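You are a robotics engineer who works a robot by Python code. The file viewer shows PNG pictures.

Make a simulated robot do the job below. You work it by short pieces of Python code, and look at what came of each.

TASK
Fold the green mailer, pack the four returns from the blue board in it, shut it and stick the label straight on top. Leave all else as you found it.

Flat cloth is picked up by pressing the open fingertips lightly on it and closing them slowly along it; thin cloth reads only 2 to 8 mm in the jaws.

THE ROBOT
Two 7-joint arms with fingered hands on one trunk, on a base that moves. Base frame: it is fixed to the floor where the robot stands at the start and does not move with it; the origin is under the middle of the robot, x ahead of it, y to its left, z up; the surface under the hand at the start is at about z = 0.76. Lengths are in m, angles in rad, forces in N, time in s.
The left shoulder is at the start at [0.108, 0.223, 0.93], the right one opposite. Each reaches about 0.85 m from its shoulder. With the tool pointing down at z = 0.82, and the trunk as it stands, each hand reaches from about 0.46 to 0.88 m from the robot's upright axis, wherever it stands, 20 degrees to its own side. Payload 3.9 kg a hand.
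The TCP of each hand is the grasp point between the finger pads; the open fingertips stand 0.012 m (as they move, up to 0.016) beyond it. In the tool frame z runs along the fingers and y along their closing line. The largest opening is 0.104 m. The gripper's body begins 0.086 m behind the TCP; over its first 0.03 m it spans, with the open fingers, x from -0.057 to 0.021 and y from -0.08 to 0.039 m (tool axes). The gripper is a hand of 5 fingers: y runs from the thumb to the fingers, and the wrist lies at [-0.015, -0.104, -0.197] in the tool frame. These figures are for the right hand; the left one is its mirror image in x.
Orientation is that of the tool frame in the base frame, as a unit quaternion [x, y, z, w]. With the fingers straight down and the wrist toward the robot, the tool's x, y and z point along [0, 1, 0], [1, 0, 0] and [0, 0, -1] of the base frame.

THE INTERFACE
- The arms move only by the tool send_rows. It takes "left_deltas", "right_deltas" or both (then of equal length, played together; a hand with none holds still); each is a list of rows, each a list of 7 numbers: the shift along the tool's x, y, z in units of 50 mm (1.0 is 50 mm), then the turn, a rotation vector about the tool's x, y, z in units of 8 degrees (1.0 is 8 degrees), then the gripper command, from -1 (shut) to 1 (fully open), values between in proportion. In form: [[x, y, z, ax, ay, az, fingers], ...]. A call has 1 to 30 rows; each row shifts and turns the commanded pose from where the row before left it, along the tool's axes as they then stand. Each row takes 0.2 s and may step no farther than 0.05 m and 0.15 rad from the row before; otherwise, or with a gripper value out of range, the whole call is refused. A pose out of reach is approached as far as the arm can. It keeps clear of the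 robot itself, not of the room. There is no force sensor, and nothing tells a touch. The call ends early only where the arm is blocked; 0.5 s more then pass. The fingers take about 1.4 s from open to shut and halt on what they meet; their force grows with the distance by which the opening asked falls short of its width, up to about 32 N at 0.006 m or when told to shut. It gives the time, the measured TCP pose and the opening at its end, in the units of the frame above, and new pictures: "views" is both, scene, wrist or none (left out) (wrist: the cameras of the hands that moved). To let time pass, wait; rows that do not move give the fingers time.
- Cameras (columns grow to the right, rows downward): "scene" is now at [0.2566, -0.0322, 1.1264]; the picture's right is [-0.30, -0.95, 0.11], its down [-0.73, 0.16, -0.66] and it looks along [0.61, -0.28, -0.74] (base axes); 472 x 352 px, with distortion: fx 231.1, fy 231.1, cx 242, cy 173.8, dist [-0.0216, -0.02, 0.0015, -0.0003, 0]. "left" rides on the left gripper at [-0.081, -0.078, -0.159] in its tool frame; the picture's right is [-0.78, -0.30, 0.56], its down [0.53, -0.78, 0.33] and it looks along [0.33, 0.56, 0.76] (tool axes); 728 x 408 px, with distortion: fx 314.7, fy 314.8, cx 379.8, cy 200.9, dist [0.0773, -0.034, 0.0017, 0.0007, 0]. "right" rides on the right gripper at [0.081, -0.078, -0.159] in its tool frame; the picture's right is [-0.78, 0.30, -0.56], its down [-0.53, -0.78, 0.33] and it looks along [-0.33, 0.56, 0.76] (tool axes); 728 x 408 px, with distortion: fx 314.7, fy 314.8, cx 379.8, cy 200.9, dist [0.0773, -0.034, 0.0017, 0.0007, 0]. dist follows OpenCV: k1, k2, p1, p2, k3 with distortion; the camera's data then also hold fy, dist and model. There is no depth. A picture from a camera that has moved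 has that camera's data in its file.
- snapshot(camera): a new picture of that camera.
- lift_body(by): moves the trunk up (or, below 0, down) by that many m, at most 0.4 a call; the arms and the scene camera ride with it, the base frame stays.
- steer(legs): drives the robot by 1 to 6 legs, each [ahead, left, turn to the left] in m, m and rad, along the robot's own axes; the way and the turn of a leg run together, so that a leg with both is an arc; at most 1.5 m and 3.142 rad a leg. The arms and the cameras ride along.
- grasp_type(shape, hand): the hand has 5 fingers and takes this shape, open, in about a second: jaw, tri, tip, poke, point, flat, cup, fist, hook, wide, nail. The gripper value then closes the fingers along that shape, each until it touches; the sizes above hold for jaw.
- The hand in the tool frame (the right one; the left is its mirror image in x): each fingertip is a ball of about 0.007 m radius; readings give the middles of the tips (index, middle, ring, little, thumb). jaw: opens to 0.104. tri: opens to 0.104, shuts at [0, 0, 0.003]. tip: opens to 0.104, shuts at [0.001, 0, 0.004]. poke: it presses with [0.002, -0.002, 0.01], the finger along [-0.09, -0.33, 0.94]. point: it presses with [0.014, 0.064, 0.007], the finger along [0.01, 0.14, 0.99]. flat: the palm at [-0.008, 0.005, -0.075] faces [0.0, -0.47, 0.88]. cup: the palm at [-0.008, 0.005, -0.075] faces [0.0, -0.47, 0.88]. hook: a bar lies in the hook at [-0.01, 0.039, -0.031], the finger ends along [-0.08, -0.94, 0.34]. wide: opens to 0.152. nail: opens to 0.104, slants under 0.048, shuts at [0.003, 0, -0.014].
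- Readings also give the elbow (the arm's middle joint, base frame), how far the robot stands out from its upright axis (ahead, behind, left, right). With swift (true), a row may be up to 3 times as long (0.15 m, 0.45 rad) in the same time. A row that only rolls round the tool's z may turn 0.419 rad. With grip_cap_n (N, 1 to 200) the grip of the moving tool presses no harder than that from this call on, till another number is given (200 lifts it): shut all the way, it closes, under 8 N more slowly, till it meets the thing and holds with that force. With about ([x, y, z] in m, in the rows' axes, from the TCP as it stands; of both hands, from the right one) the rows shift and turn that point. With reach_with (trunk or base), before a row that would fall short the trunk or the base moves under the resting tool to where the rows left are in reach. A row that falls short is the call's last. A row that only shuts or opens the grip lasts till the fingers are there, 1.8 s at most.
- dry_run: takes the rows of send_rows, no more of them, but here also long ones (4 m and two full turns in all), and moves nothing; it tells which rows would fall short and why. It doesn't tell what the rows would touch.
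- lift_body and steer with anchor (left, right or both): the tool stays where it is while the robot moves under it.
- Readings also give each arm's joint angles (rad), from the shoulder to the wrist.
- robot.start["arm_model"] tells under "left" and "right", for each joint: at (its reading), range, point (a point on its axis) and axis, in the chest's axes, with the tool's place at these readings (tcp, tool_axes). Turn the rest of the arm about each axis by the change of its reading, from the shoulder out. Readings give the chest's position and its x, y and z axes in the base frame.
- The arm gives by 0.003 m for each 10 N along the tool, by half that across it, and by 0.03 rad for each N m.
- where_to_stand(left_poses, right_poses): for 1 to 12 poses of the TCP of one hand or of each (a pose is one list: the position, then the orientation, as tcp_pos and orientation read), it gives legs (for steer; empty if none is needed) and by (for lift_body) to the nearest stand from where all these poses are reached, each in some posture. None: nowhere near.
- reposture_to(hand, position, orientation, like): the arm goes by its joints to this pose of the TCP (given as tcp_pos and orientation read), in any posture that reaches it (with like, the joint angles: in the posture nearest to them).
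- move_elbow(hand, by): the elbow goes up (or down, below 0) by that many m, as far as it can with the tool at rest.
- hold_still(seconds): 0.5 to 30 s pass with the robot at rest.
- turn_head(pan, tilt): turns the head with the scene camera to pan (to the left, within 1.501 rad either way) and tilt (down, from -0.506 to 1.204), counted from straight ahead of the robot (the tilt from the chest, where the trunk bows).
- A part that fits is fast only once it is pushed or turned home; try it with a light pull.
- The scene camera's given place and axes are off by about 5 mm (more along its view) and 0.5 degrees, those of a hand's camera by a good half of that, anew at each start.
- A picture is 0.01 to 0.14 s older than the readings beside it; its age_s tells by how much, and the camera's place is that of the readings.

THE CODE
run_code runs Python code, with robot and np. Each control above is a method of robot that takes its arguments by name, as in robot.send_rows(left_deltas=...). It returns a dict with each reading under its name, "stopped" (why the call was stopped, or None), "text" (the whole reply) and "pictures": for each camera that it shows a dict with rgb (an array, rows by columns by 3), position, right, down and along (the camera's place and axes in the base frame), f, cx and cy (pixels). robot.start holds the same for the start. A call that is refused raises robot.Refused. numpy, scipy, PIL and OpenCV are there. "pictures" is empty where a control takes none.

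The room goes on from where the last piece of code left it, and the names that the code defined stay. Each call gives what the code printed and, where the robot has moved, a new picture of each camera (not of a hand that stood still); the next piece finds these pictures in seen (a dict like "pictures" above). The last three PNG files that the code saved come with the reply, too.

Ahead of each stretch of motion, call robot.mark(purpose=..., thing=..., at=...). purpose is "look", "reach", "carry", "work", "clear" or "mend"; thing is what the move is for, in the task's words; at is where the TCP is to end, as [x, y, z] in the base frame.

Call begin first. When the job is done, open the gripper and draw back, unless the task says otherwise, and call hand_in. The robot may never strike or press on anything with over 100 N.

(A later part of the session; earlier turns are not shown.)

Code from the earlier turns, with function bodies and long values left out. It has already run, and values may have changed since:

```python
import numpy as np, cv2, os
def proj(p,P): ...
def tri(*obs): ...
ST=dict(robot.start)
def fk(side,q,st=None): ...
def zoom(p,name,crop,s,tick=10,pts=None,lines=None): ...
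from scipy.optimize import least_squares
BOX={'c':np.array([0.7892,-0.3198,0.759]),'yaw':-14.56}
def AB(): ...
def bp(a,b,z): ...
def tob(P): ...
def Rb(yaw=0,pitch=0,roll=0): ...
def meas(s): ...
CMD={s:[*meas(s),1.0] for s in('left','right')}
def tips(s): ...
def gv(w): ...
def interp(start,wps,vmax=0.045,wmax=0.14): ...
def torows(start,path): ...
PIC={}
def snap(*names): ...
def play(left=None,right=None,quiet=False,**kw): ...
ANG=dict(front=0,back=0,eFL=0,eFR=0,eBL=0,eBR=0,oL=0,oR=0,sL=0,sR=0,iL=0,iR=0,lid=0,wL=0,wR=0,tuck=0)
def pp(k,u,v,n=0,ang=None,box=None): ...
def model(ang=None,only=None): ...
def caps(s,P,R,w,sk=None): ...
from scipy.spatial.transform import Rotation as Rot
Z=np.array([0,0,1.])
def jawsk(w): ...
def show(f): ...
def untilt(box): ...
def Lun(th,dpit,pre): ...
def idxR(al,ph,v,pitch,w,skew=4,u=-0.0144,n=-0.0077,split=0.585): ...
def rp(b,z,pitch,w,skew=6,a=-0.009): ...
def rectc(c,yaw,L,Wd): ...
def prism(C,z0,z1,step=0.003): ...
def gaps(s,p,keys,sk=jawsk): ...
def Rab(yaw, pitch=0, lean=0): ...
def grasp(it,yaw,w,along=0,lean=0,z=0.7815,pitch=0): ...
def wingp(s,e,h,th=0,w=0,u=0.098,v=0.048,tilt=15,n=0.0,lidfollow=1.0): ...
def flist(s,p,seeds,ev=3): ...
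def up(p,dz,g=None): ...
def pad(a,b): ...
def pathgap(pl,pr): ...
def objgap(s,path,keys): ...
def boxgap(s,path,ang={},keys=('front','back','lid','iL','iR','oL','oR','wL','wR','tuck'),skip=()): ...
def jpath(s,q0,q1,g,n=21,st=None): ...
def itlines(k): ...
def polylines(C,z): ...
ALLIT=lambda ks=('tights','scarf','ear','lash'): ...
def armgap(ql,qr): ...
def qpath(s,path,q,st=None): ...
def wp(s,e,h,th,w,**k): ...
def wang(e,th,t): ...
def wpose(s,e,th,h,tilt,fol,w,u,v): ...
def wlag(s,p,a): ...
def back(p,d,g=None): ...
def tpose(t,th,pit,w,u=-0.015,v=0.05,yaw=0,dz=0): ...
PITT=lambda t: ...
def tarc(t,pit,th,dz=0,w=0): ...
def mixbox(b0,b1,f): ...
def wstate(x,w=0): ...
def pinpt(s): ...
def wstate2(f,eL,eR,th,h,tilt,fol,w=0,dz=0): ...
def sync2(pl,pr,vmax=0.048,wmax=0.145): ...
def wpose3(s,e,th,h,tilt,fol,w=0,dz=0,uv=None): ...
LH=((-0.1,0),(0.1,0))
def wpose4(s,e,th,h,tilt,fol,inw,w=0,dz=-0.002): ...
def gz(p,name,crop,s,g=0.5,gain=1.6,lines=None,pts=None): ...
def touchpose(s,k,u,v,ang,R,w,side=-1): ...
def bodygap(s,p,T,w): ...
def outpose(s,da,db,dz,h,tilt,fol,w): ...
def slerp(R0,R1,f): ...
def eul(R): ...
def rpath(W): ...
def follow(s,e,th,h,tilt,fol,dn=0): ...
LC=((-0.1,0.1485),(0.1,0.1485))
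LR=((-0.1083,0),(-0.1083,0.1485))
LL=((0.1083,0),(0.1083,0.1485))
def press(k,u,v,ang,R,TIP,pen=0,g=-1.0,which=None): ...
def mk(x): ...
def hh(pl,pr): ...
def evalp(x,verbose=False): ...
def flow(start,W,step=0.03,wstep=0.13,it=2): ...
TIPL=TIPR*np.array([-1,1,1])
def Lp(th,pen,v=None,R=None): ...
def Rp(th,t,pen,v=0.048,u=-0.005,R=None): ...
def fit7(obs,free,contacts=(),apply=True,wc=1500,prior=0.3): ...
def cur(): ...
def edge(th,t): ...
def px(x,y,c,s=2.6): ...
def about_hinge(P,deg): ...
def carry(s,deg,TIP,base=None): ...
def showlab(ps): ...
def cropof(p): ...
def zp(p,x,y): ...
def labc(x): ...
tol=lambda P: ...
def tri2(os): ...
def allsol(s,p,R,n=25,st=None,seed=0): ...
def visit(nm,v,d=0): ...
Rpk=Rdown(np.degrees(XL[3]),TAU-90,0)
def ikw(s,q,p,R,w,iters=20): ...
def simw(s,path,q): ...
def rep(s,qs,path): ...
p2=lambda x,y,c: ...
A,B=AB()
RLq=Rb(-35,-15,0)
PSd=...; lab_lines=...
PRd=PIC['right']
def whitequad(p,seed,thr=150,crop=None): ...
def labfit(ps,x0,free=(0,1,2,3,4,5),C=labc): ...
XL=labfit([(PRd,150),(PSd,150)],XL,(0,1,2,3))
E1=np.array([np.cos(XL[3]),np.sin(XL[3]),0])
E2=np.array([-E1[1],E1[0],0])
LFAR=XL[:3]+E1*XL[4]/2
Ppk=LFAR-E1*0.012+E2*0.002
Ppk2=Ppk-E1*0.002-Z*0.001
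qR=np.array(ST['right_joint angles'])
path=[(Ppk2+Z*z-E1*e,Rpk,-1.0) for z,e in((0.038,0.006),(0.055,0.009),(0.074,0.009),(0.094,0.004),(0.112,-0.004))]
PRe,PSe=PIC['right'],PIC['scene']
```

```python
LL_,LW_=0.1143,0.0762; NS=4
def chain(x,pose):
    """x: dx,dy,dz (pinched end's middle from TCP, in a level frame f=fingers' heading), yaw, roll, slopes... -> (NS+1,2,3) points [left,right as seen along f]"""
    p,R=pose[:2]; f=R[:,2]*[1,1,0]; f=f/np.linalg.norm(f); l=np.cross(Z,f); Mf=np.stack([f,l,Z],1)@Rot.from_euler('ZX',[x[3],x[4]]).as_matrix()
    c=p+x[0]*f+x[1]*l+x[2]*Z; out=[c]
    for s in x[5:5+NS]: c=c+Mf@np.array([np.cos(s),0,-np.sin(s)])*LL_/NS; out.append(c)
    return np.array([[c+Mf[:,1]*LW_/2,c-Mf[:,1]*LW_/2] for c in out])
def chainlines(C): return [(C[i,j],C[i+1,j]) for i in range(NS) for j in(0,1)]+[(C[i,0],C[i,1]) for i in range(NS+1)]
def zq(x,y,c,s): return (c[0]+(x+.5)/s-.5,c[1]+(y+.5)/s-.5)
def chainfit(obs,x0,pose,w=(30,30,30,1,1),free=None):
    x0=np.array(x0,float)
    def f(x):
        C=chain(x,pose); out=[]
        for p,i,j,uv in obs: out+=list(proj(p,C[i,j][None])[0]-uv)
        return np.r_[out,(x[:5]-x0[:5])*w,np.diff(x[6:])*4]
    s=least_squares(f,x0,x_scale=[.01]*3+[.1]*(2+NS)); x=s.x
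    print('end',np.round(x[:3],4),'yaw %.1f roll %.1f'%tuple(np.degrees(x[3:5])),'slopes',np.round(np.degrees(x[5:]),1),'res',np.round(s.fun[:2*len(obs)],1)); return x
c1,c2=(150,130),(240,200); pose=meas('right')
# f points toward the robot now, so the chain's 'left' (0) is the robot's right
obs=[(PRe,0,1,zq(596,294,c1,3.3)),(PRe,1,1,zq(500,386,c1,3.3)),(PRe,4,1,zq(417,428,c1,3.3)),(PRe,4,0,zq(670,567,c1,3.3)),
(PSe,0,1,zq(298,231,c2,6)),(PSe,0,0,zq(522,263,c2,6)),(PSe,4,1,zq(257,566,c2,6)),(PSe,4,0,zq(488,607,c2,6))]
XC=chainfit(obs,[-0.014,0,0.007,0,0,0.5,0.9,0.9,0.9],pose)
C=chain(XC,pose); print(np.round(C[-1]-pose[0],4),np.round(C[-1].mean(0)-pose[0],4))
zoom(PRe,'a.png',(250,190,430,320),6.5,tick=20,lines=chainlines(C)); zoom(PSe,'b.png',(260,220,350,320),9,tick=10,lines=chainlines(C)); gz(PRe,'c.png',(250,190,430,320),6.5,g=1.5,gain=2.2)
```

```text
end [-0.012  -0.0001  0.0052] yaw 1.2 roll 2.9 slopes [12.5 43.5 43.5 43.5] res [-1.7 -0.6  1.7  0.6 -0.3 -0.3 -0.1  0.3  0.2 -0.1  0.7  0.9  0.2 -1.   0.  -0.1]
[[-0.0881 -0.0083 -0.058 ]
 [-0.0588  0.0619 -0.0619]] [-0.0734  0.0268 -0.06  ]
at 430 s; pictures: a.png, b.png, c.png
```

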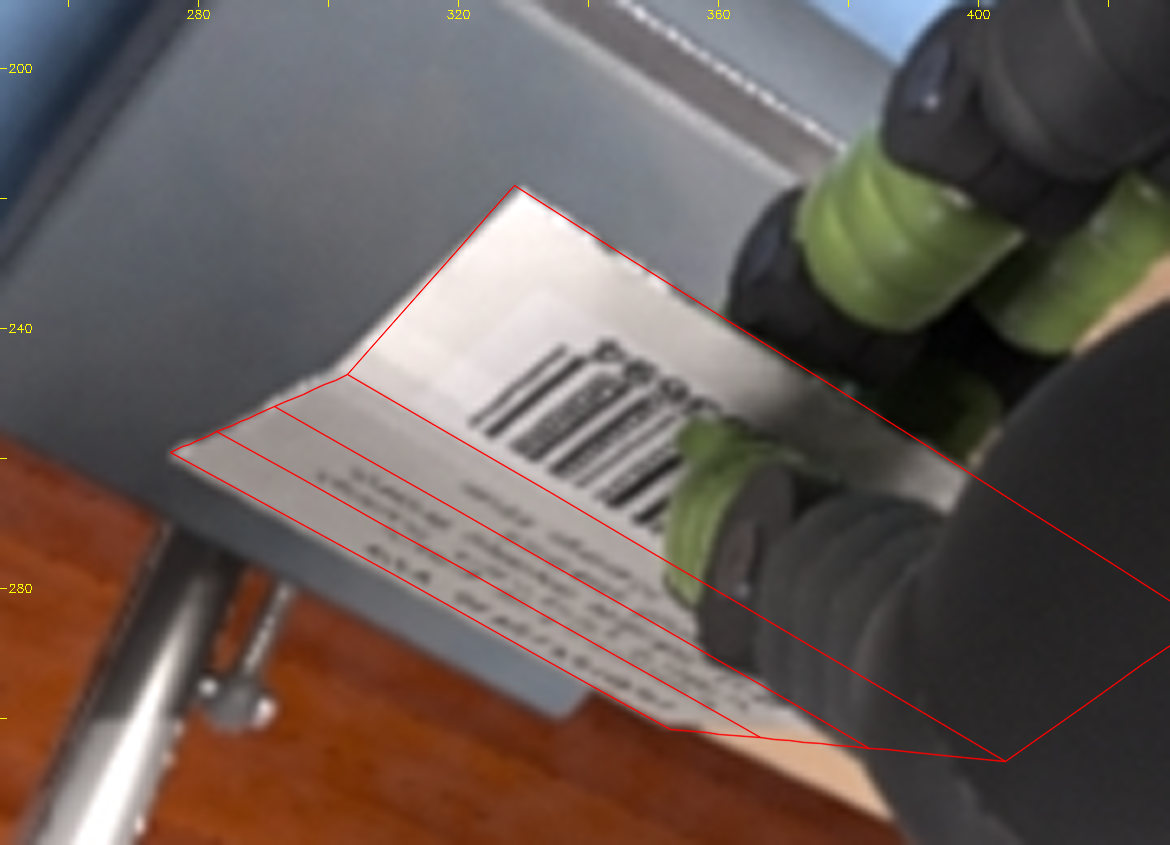

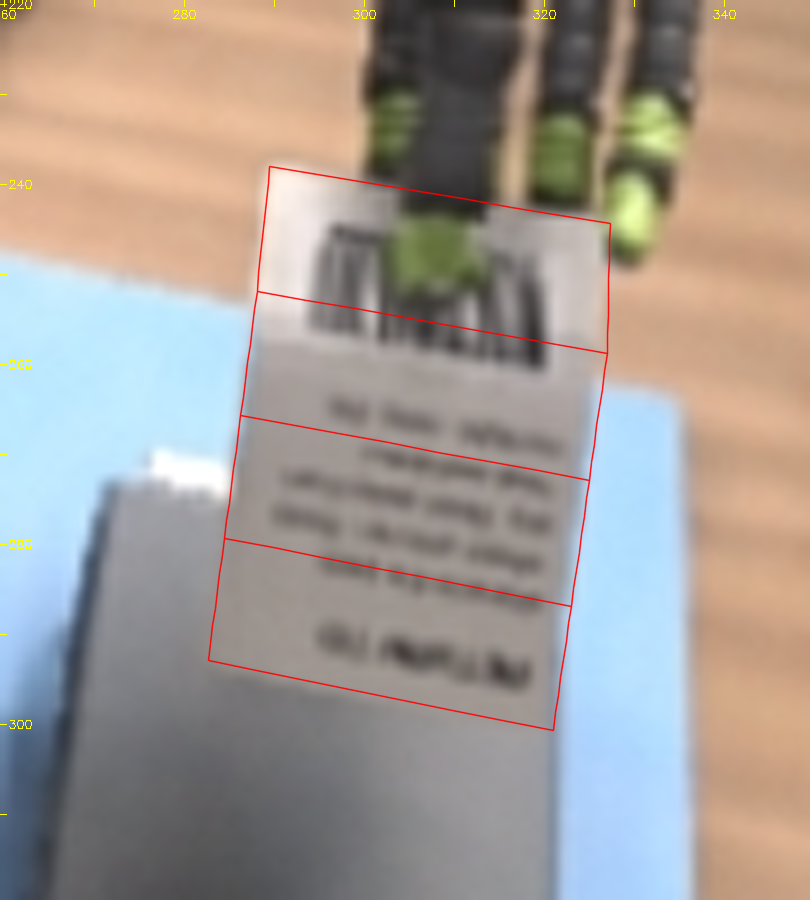

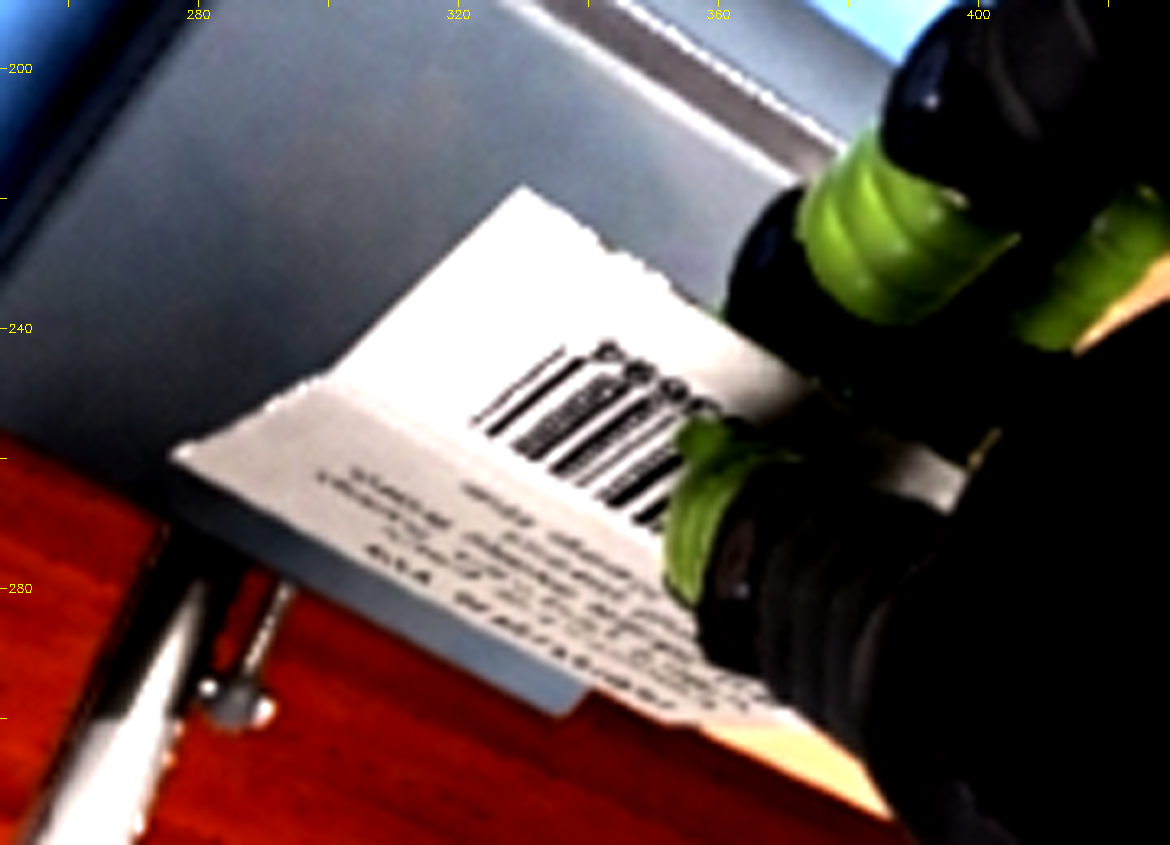

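```python
NS=3
XC=chainfit([(p,{0:0,1:1,4:3}[i],j,uv) for p,i,j,uv in obs],[-0.014,0,0.007,0,0,0.3,0.8,0.8],pose)
C=chain(XC,pose); CT=(C-pose[0])@pose[1]   # label in the tool frame
def labw(y): return CT@y[1].T+y[0]
qR=np.array(ST['right_joint angles']); S0=tuple(CMD['right'])
WR=np.array([-0.015,-0.104,-0.197])
# end pose: hinge axis of the label parallel to the box's width
Rend=Rot.from_euler('Z',BOX['yaw']+180-np.degrees(XL[3]),degrees=True).as_matrix()@S0[1]
def align(Rend,CT):
    ax=Rend@(CT[-1,0]-CT[-1,1]); ax/=np.linalg.norm(ax); v=np.cross(ax,B); return Rot.from_rotvec(v/np.linalg.norm(v)*np.arcsin(np.linalg.norm(v))).as_matrix()@Rend
Rend2=align(Rend,CT); print(eul(Rend2))
EDGE=bp(0.058,-0.02,0.0812)
Pend=EDGE+Z*0.016-Rend2@CT[-1].mean(0); print(tob(Pend))
def carrypath(n=27,bulge=(0,0,0),k=1.0):
    out=[]; tot=np.radians(BOX['yaw']+180-np.degrees(XL[3])); dR=Rot.from_matrix(Rend.T@Rend2).as_rotvec()
    w0=S0[0]+S0[1]@WR*k; w1=Pend+Rend2@WR*k
    ts=np.r_[0,np.cumsum(np.minimum(1,np.minimum((np.arange(n)+1)/2.0,(n-np.arange(n))/2.5)))]; ts=ts[1:]/ts[-1]
    for t in ts:
        R=Rot.from_rotvec(Z*tot*t).as_matrix()@S0[1]@Rot.from_rotvec(dR*t).as_matrix(); w=w0+(w1-w0)*t+np.array(bulge)*np.sin(np.pi*t)
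        out.append((w-R@WR*k,R,-1.0))
    return out
def camfore(q):
    t,T,pts,_=fk('right',q); c=t+T@np.array([0.081,-0.078,-0.159]); return np.linalg.norm(np.linspace(pts[3],pts[5],25)-c,axis=1).min()
for k,bl in[(1,(0,0,0)),(0.6,(0,0,0)),(0.6,(0.02,0,-0.01))]:
    path=carrypath(27,bl,k); qs=simw('right',path,qR)
    print(k,rep('right',qs,path),'\n  cam-forearm %.3f'%min(camfore(q) for q in qs),'hh',min(hh(tuple(CMD['left']),y) for y in path),'arms %.3f'%min(armgap(np.array(ST['left_joint angles']),q) for q in qs),'label z min %.3f'%min(labw(y)[...,2].min() for y in path),'len %.3f'%sum(np.linalg.norm(a[0]-b[0]) for a,b in zip(path[:-1],path[1:])),'maxrot %.3f'%max(Rot.from_matrix(a[1].T@b[1]).magnitude() for a,b in zip(path[:-1],path[1:])))
    print('  q6',np.round([q[5] for q in qs[::3]],2),'q3',np.round([q[2] for q in qs[::3]],2))
path=carrypath(27,(0,0,0),0.6)
print(robot.dry_run(right_deltas=torows(CMD['right'],path))['text'])
```

```text
end [-0.0128  0.0004  0.0056] yaw 1.5 roll 2.5 slopes [24.4 41.9 41.9] res [-0.4 -0.3 -0.1 -0.1 -0.1  0.2  0.1 -0.2  0.6 -0.5  1.   0.5  0.4 -0.5  0.1  0.4]
[-178.   -55.     4.3]
[-0.0205 -0.021   0.1585]
1 card 0.223 prn 0.206 tab 0.248 marg 0.41 |q6| 1.15 err 0.000 q [ 1.68  0.01 -1.93  1.4   1.4  -1.15 -1.94] 
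  cam-forearm 0.071 hh (0.022, 'c', 'w') arms 0.149 label z min 0.858 len 0.386 maxrot 0.138
  q6 [-1.34 -1.43 -1.5  -1.53 -1.53 -1.49 -1.41 -1.31 -1.19] q3 [-1.98 -1.97 -1.97 -1.96 -1.96 -1.95 -1.95 -1.94 -1.93]
0.6 card 0.224 prn 0.209 tab 0.248 marg 0.41 |q6| 1.14 err 0.000 q [ 1.69  0.   -1.93  1.4   1.4  -1.14 -1.94] 
  cam-forearm 0.071 hh (0.022, 'c', 'w') arms 0.149 label z min 0.858 len 0.320 maxrot 0.138
  q6 [-1.34 -1.43 -1.51 -1.55 -1.55 -1.51 -1.43 -1.32 -1.19] q3 [-1.98 -1.96 -1.95 -1.94 -1.93 -1.93 -1.93 -1.93 -1.93]
0.6 card 0.224 prn 0.209 tab 0.248 marg 0.41 |q6| 1.14 err 0.000 q [ 1.69  0.   -1.93  1.4   1.4  -1.14 -1.94] 
  cam-forearm 0.071 hh (0.022, 'c', 'w') arms 0.149 label z min 0.858 len 0.326 maxrot 0.138
  q6 [-1.34 -1.43 -1.51 -1.54 -1.54 -1.49 -1.41 -1.31 -1.19] q3 [-1.98 -1.97 -1.95 -1.95 -1.94 -1.94 -1.94 -1.94 -1.93]
every row is in reach
right fingertips at the last pose, as now bent (base frame): [[0.83, -0.007, 0.915], [0.829, 0.009, 0.914], [0.829, 0.026, 0.919], [0.818, 0.041, 0.923], [0.835, -0.002, 0.925]]
at 430 s; pictures: scene
```

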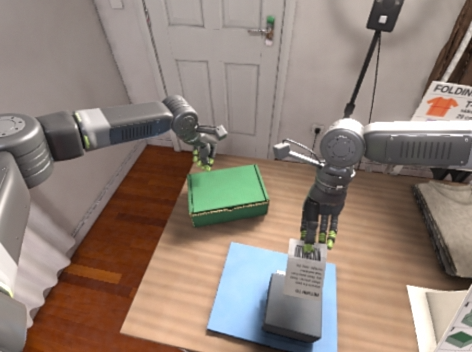

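```python
print([round(camfore(np.array(q)),3) for q in([0.8,0.27,-1.49,1.65,-0.58,-1.6,2.68],[1.045,0.178,-1.443,1.944,-0.215,-1.625,1.372],[0.951,0.206,-1.555,1.913,-0.34,-1.587,1.478],list(qR))])
qs=simw('right',path,qR); print(np.round([camfore(q) for q in qs],3))
qL=np.array(ST['left_joint angles'])
for a_,b_,z_,Rr_ in[(0.045,0.048,0.122,RLq),(0.055,0.048,0.11,RLq),(0.05,0.045,0.11,Rb(-38,-20,0)),(0.045,0.04,0.108,Rb(-40,-22,0))]:
    y=(bp(a_,b_,z_)-Rr_@TIPL[0],Rr_,-1.0); q=simw('left',[y],qL)[0]
    c_,r_,n_=caps('left',y[0],y[1],0,jawsk); Lw=labw(path[-1]); G=np.vstack([np.linspace(Lw[i,0],Lw[i,1],9) for i in range(4)]+[np.linspace(Lw[i,j],Lw[i+1,j],5) for i in range(3) for j in(0,1)])
    print(min(hh(y,x) for x in path),np.round(q,2),'label gap %.3f'%(np.linalg.norm(c_[:,None]-G[None],axis=2).min(1)-r_).min(),boxgap('left',[y],{},('lid','oL','iL','back')))
```

```text
[np.float64(0.107), np.float64(0.107), np.float64(0.107), np.float64(0.107)]
[0.107 0.107 0.107 0.107 0.107 0.107 0.107 0.107 0.107 0.107 0.107 0.106 0.103 0.1   0.096 0.091 0.085 0.08  0.076 0.072 0.071 0.071 0.073 0.077 0.082 0.087
 0.089]
(0.022, 'c', 'w') [ 1.58  0.56 -1.83  1.33  1.43 -0.97  0.52] label gap 0.024 (0.033, 'mtip', 0)
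(0.03, 'c', 'w') [ 1.56  0.54 -1.83  1.26  1.44 -0.95  0.48] label gap 0.023 (0.021, 'mtip', 0)
(0.036, 'c', 'w') [ 1.56  0.48 -1.82  1.17  1.54 -1.03  0.35] label gap 0.018 (0.021, 'mtip', 0)
(0.034, 'c', 'w') [ 1.55  0.45 -1.82  1.13  1.57 -1.06  0.3 ] label gap 0.011 (0.019, 'mtip', 0)
at 430 s; pictures: none, as the robot has not moved
```

```python
path0=carrypath(29,(0,0,0),0.6); qs=simw('right',path0,qR)
i0=int(np.argmin([camfore(q) for q in qs])); t_,T_,pts,_=fk('right',qs[i0]); fa=pts[5]-pts[3]; ha=t_-pts[5]; axs=np.cross(ha,fa); axs/=np.linalg.norm(axs)
path=[]
for i,y in enumerate(path0):
    u=(i-i0)/(len(path0)-1-i0) if i>i0 else (i-i0)/12; bump=np.cos(np.pi/2*np.clip(u,-1,1))**2
    path.append((y[0],Rot.from_rotvec(axs*np.radians(9)*bump).as_matrix()@y[1],-1.0))
qs=simw('right',path,qR); mr=max(Rot.from_matrix(a[1].T@b[1]).magnitude() for a,b in zip([S0]+path[:-1],path))
RLq=Rb(-38,-20,0); hovL=(bp(0.05,0.045,0.11)-RLq@TIPL[0],RLq,-1.0)
pl=[tuple(CMD['left'])]*16+interp(tuple(CMD['left']),[hovL+(6,)])
print(rep('right',qs,path),'cam %.3f'%min(camfore(q) for q in qs),'maxrot %.3f'%mr,pathgap(pl,path),'label z %.3f'%min(labw(y)[...,2].min() for y in path))
if mr<0.149 and min(camfore(q) for q in qs)>0.075:
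    r=play(left=pl,right=path,views='both')
    PRe,PSe,PLe=PIC['right'],PIC['scene'],PIC['left']; Cw=labw(meas('right'))
    zoom(PRe,'a.png',(100,100,520,408),3,tick=20,lines=chainlines(Cw)+model(only=['lid'])); zoom(PLe,'b.png',(330,0,728,408),2.4,tick=20,lines=chainlines(Cw)+model(only=['lid'])); zoom(PSe,'c.png',(160,110,310,240),7,tick=10,lines=chainlines(Cw))
```

```text
card 0.224 prn 0.209 tab 0.248 marg 0.41 |q6| 1.14 err 0.000 q [ 1.69  0.   -1.93  1.4   1.4  -1.14 -1.94] cam 0.081 maxrot 0.138 (0.036, 'c', 'w', 28) label z 0.858
t 436.4 stopped None
left tcp(box) [0.052  0.0528 0.1153] off mm(a,b,z) [0.3 1.5 0. ] rot [ 0.003  0.002 -0.003] w 0.0002
    q [1.548, 0.482, -1.806, 1.169, 1.525, -1.038, 0.351] clear [0.669 0.382 0.652 0.229]
right tcp(box) [-0.0208 -0.0209  0.1595] off mm(a,b,z) [-0.3  0.1  1. ] rot [-0.001  0.005  0.002] w 0.0002
    q [1.686, 0.005, -1.927, 1.4, 1.4, -1.148, -1.936] clear [0.277 0.254 0.467 0.25 ]
at 436 s; pictures: scene, right, left, a.png, b.png, c.png
```

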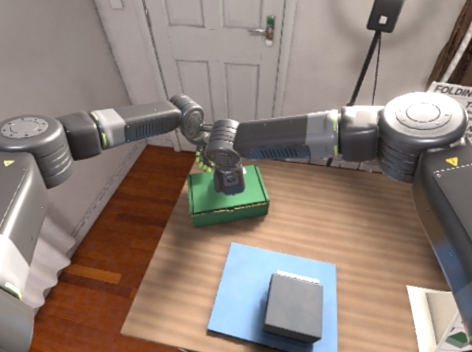

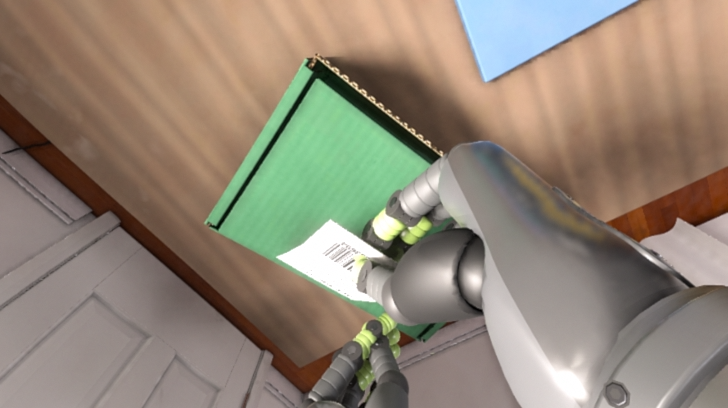

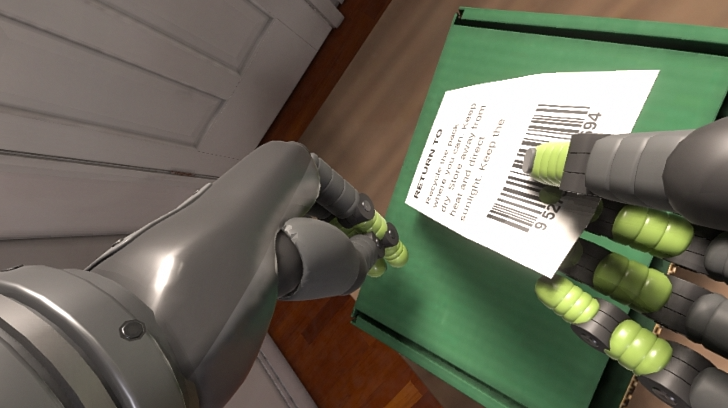

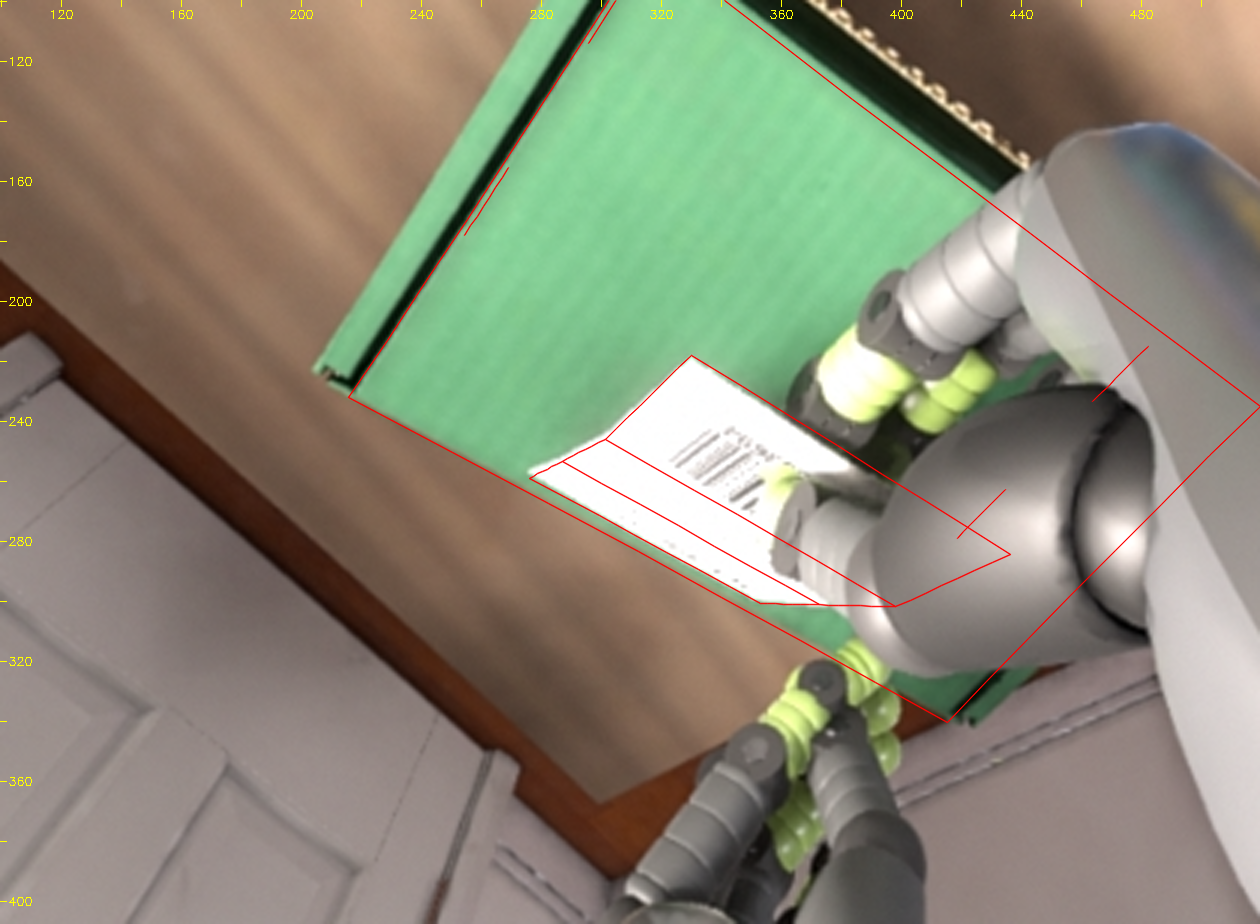

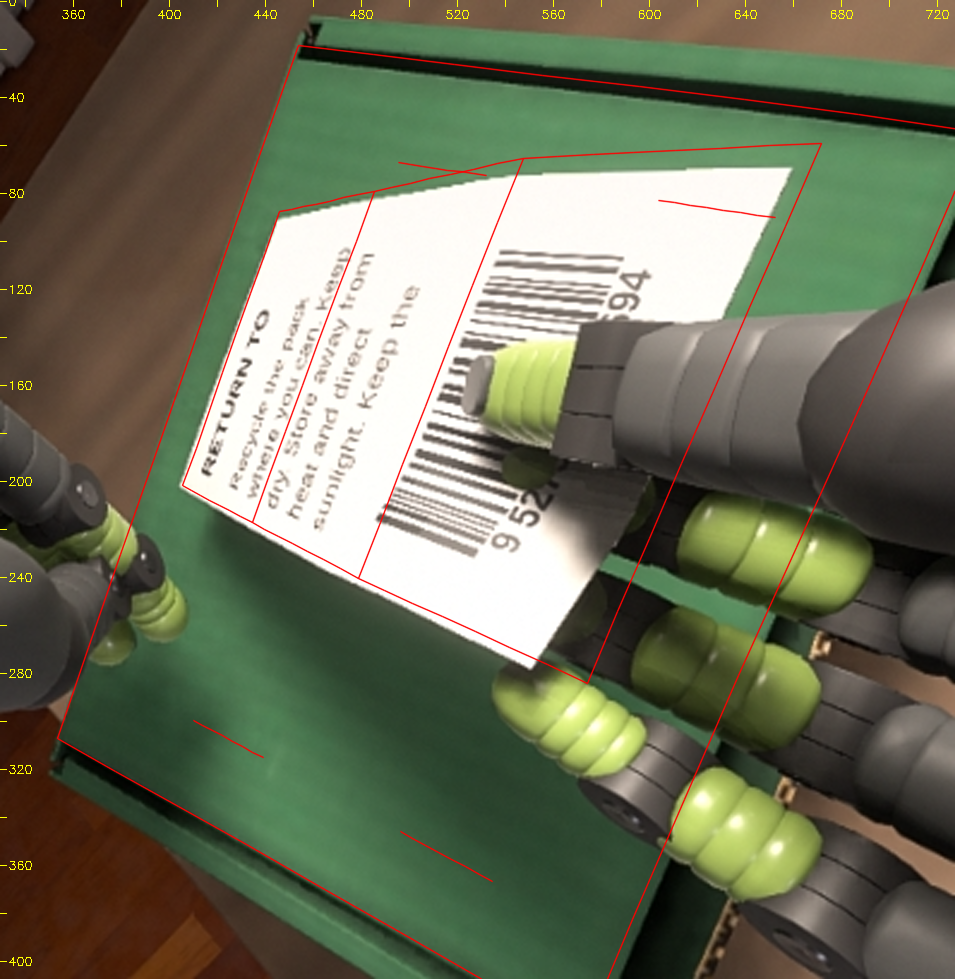

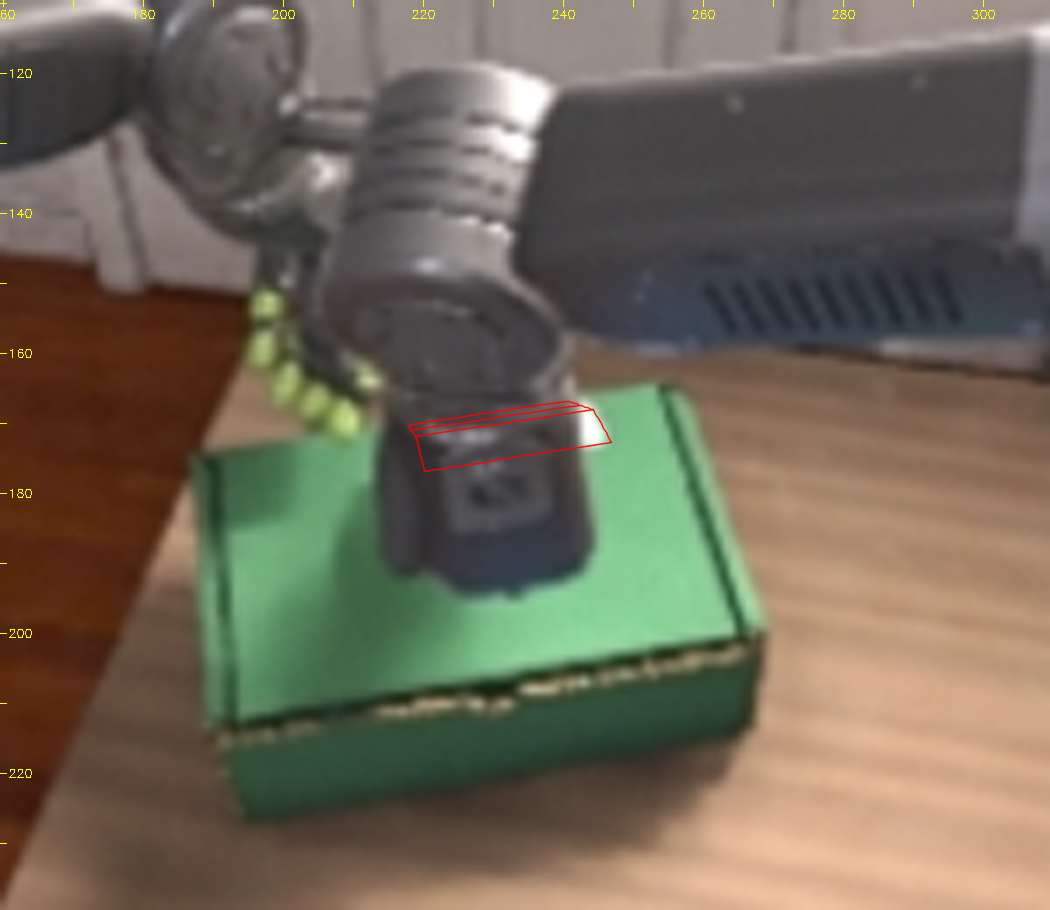

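```python
cl,cr=(330,0),(100,100); zl=lambda x,y:zq(x,y,cl,2.4); zr=lambda x,y:zq(x,y,cr,3)
def camadj(p,d):
    q=dict(p); Rr=Rot.from_rotvec(d[:3]).as_matrix()
    for k in('right','down','along'): q[k]=Rr@np.array(p[k])
    q['position']=np.array(p['position'])+d[3:]; return q
def lineres(p,P,Q,q):
    uv=proj(p,np.linspace(P,Q,12)); q=np.array(q); i=np.argmin(np.linalg.norm((uv[1:]+uv[:-1])/2-q,axis=1)); d=uv[i+1]-uv[i]; d/=np.linalg.norm(d); e=q-uv[i]; return d[0]*e[1]-d[1]*e[0]
def joint(pics,lobs,bobs,xc0,pose,wch=(30,30,30,1,1),wsm=4):
    def un(x): return {'c':BOX['c']+[x[0],x[1],0],'yaw':BOX['yaw']+np.degrees(x[2])},{'lid':ANG['lid']+np.degrees(x[3])},{'L':camadj(pics['L'],x[4:10]),'R':camadj(pics['R'],x[10:16])},x[16:]
    def f(x):
        box,ang,P,xc=un(x); C=chain(xc,pose); out=[]
        for c,i,j,uv in lobs:
            if isinstance(i,tuple): out.append(lineres(P[c],C[i],C[j],uv))
            else: out+=list(proj(P[c],C[i,j][None])[0]-uv)
        for c,a,b,uv in bobs:
            if isinstance(a,tuple): out.append(lineres(P[c],pp('lid',*a,-0.0017,ang,box),pp('lid',*b,-0.0017,ang,box),uv))
            else: out+=list(proj(P[c],pp('lid',a,b,-0.0017,ang,box)[None])[0]-uv)
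        return np.r_[out,x[:2]*100,x[2]*10,x[3]*30,x[4:7]/0.007*.7,x[7:10]/0.003*.7,x[10:13]/0.005*.7,x[13:16]/0.002*.7,(xc[:5]-xc0[:5])*wch,np.diff(xc[6:])*wsm]
    s=least_squares(f,np.r_[np.zeros(16),xc0],x_scale=0.01); box,ang,P,xc=un(s.x); n=len(s.fun)-16-5-(NS-2)
    print('box',np.round(box['c'],4),'yaw %.2f'%box['yaw'],'theta %.1f'%(ang['lid']-90+ANG['back']),'camL',np.round(s.x[4:10],4),'camR',np.round(s.x[10:16],4)); print('res',np.round(s.fun[:n],1))
    print('end',np.round(xc[:3],4),'yaw %.1f roll %.1f'%tuple(np.degrees(xc[3:5])),'slopes',np.round(np.degrees(xc[5:]),1))
    return box,ang,P,xc
pose=meas('right')
lobs=[('L',0,1,zl(792,168)),('L',0,0,zl(533,668)),('L',1,1,zl(505,176)),('L',3,1,zl(277,217)),('L',3,0,zl(179,487)),('R',0,1,zr(692,356)),('R',1,1,zr(606,436)),('R',3,1,zr(527,470)),('R',3,0,zr(762,603))]
bobs=[('L',-0.1083,0,zl(298,57)),('L',0.1083,0,zl(60,738)),('L',*LR,zl(900,129)),('L',*LC,zl(935,230)),('L',*LC,zl(622,950)),('L',*LL,zl(440,955)),('R',-0.1083,0,zr(351,391)),('R',*LH,zr(450,446)),('R',0.1083,0,zr(948,717)),('R',*LR,zr(580,35)),('R',*LC,zr(800,58)),('R',*LC,zr(990,192))]
box,ang,PC,XC2=joint({'L':PLe,'R':PRe},lobs,bobs,XC,pose,wch=(30,30,30,5,5))
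BOX.update(box); ANG.update(ang); A,B=AB(); C=chain(XC2,pose); print(np.round(tob(C),4))
print('lid top',[np.round(tob(pp('lid',-0.02,v,-0.0017)),4) for v in(0,0.074,0.1485)])
zoom(PC['L'],'b.png',(330,0,728,408),2.4,tick=20,lines=chainlines(C)+model(only=['lid'])); zoom(PC['R'],'a.png',(100,100,520,408),3,tick=20,lines=chainlines(C)+model(only=['lid']))
```

```text
box [0.8483 0.0194 0.761 ] yaw 1.76 theta 92.6 camL [-0.0077 -0.0052  0.0045 -0.0016 -0.0003  0.0048] camR [-0.0013 -0.0017 -0.0026  0.0007  0.0002  0.002 ]
res [-3.4 -0.7  2.3  2.6  1.4 -1.4  2.2  1.3 -1.8 -2.1  0.4  0.4 -0.3 -0.2  1.4 -0.5 -2.7  0.5  0.5 -0.3  0.3  0.2  0.4 -0.1 -0.7 -0.4 -0.2  0.9  0.1  1.1 -0.4
  0.2  1.3 -0.9]
end [-0.0097  0.0009  0.0081] yaw 1.1 roll 1.4 slopes [26.  43.6 43.6]
[[[-0.0285  0.0199  0.1685]
  [-0.0318 -0.0562  0.1667]]

 [[ 0.0057  0.0189  0.1518]
  [ 0.0024 -0.0572  0.15  ]]

 [[ 0.0333  0.0183  0.1256]
  [ 0.03   -0.0578  0.1238]]

 [[ 0.0609  0.0177  0.0993]
  [ 0.0576 -0.0584  0.0975]]]
lid top [array([ 0.0752, -0.02  ,  0.0822]), array([ 0.0013, -0.02  ,  0.0789]), array([-0.0732, -0.02  ,  0.0756])]
at 436 s; pictures: b.png, a.png
```

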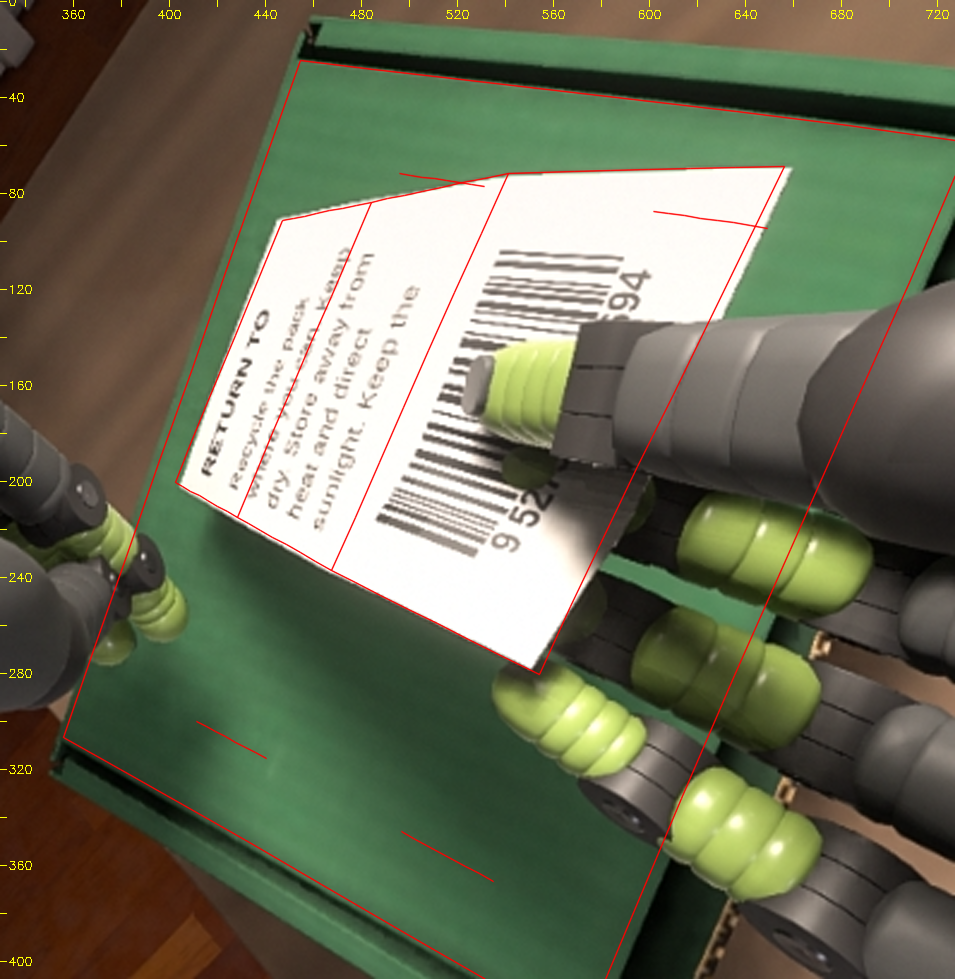

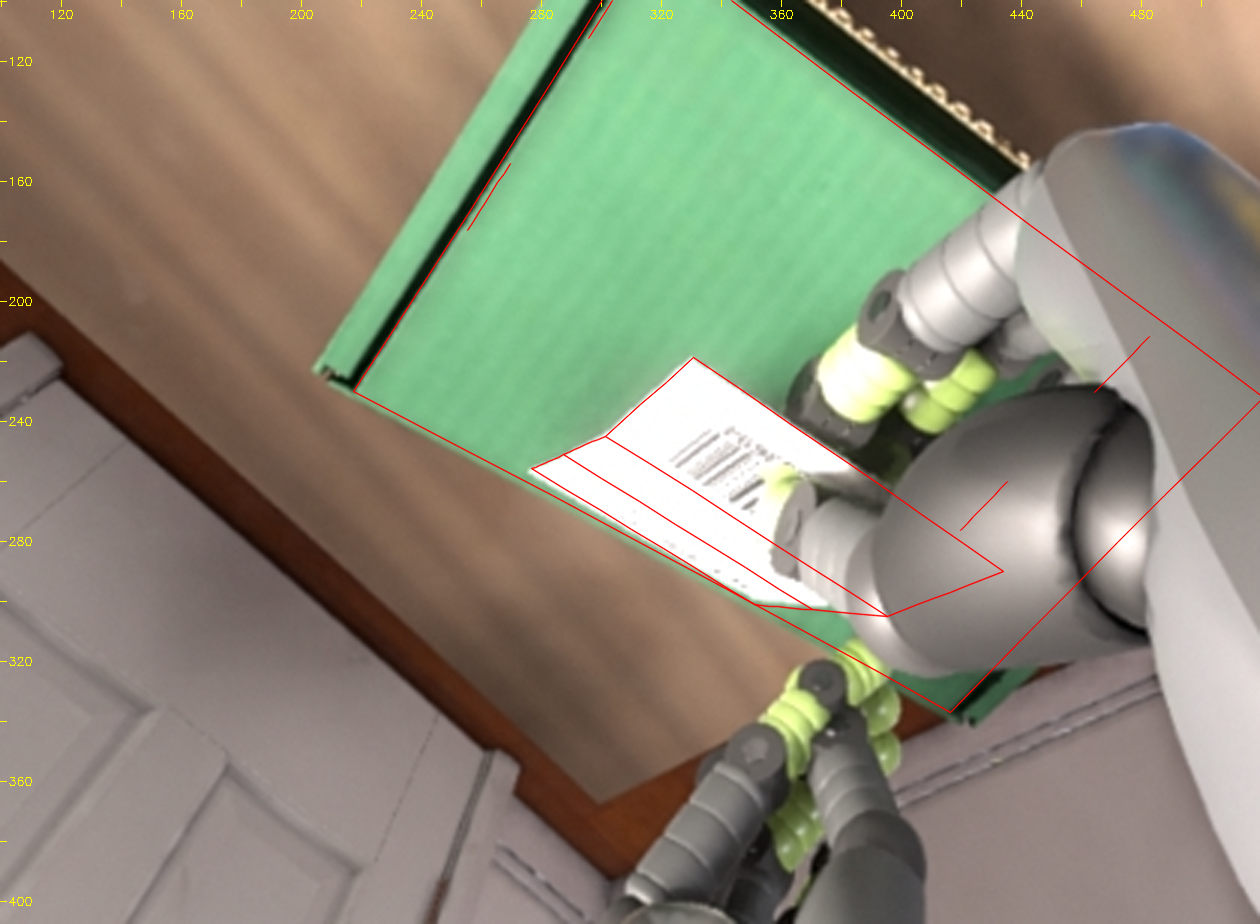

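```python
for nm,a,b in[('free R',zl(277,217),zr(527,470)),('free L',zl(179,487),zr(762,603)),('h1 R',zl(505,176),zr(606,436)),('end R',zl(792,168),zr(692,356)),('lid hinge R',zl(298,57),zr(351,391)),('lid hinge L',zl(60,738),zr(948,717))]:
    X,e=tri((PC['L'],*a),(PC['R'],*b)); print(nm,np.round(tob(X),4),np.round(e,4))
zoom(PRe,'a.png',(260,205,400,320),8.5,tick=10); zoom(PLe,'b.png',(380,50,680,300),4,tick=20)
```

```text
free R [ 0.0595 -0.059   0.0967] [0.0002 0.0002]
free L [0.0586 0.0187 0.1003] [0.0003 0.0003]
h1 R [ 0.0028 -0.0569  0.1493] [0. 0.]
end R [-0.0324 -0.0563  0.1671] [0.0004 0.0004]
lid hinge R [ 0.0761 -0.1089  0.0803] [0.0003 0.0003]
lid hinge L [0.0755 0.1076 0.0828] [0.0005 0.0005]
at 436 s; pictures: a.png, b.png
```

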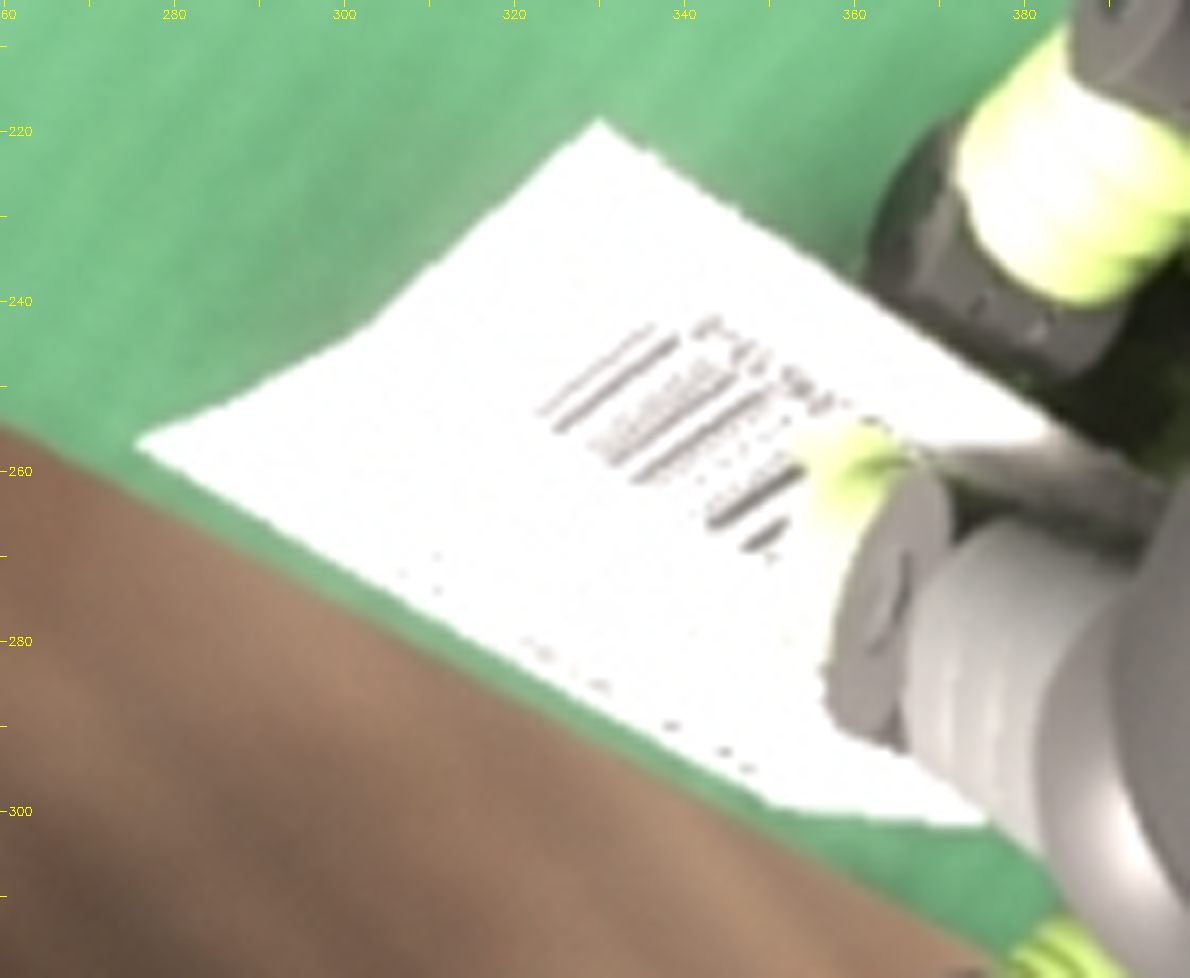

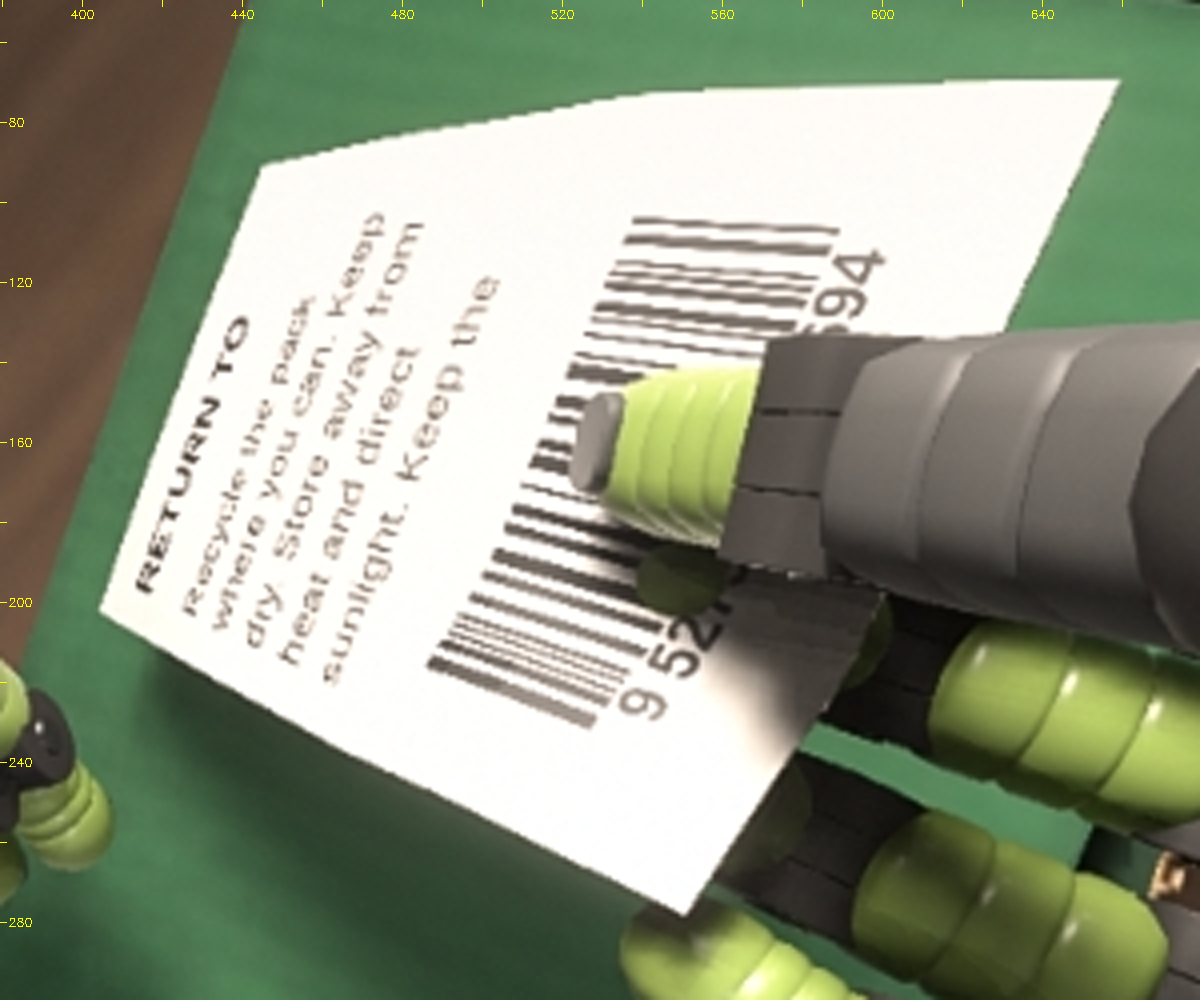

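```python
qR=np.array(ST['right_joint angles']); S0=tuple(CMD['right']); t0=tob(S0[0]); print(t0)
Rlay=Rot.from_rotvec(-A*np.radians(1.5)).as_matrix()@S0[1]
print('left side goes',(Rot.from_rotvec(-A*np.radians(1.5)).apply(B))[2])
way=[(-0.0215,0.150),(-0.0218,0.142),(-0.027,0.134),(-0.0325,0.124),(-0.037,0.114),(-0.040,0.106),(-0.0415,0.101)]
path=[(bp(a,t0[1]-0.001,z),Rlay if i else slerp(S0[1],Rlay,0.7),-1.0) for i,(a,z) in enumerate(way)]
print(rep('right',simw('right',path,qR),path),boxgap('right',path,{},('lid','front')),boxgap('right',[path[-1][:2]+(gv(0.012),)],{},('lid','front')),pathgap([tuple(CMD['left'])],path))
r=play(right=path,views='both'); snap('left')
PRf,PSf,PLf=PIC['right'],PIC['scene'],PIC['left']
dL=np.array([-0.0077,-0.0052,0.0045,-0.0016,-0.0003,0.0048]); dR=np.array([-0.0013,-0.0017,-0.0026,0.0007,0.0002,0.002])
def labtarget(a0=0.001,b0=-0.02):
    v0=0.0742-a0+0.001; return np.array([pp('lid',b0+sb*LW_/2,v0+sa*LL_/2,-0.002) for sa,sb in((-1,1),(-1,-1),(1,-1),(1,1))])
zoom(camadj(PRf,dR),'a.png',(100,60,520,408),2.8,tick=20,lines=lab_lines(labtarget())+model(only=['lid'])); zoom(camadj(PLf,dL),'b.png',(330,0,728,408),2.4,tick=20,lines=lab_lines(labtarget())+model(only=['lid']))
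```

```text
[-0.0202 -0.0196  0.1585]
left side goes -0.026176948307873156
card 0.263 prn 0.202 tab 0.190 marg 0.39 |q6| 1.10 err 0.000 q [ 1.59 -0.   -2.    1.44  1.27 -1.1  -1.83] (0.008, 'mtip', 6) (0.004, 'mtip', 0) (0.038, 'c', 'w', 0)
t 438.2 stopped None
right tcp(box) [-0.0424 -0.0189  0.1019] off mm(a,b,z) [-0.9  1.7  0.9] rot [0.    0.001 0.003] w 0.0002
    q [1.607, -0.014, -2.021, 1.436, 1.286, -1.089, -1.824] clear [0.269 0.203 0.468 0.192]
at 438 s; pictures: scene, right, a.png, b.png
```

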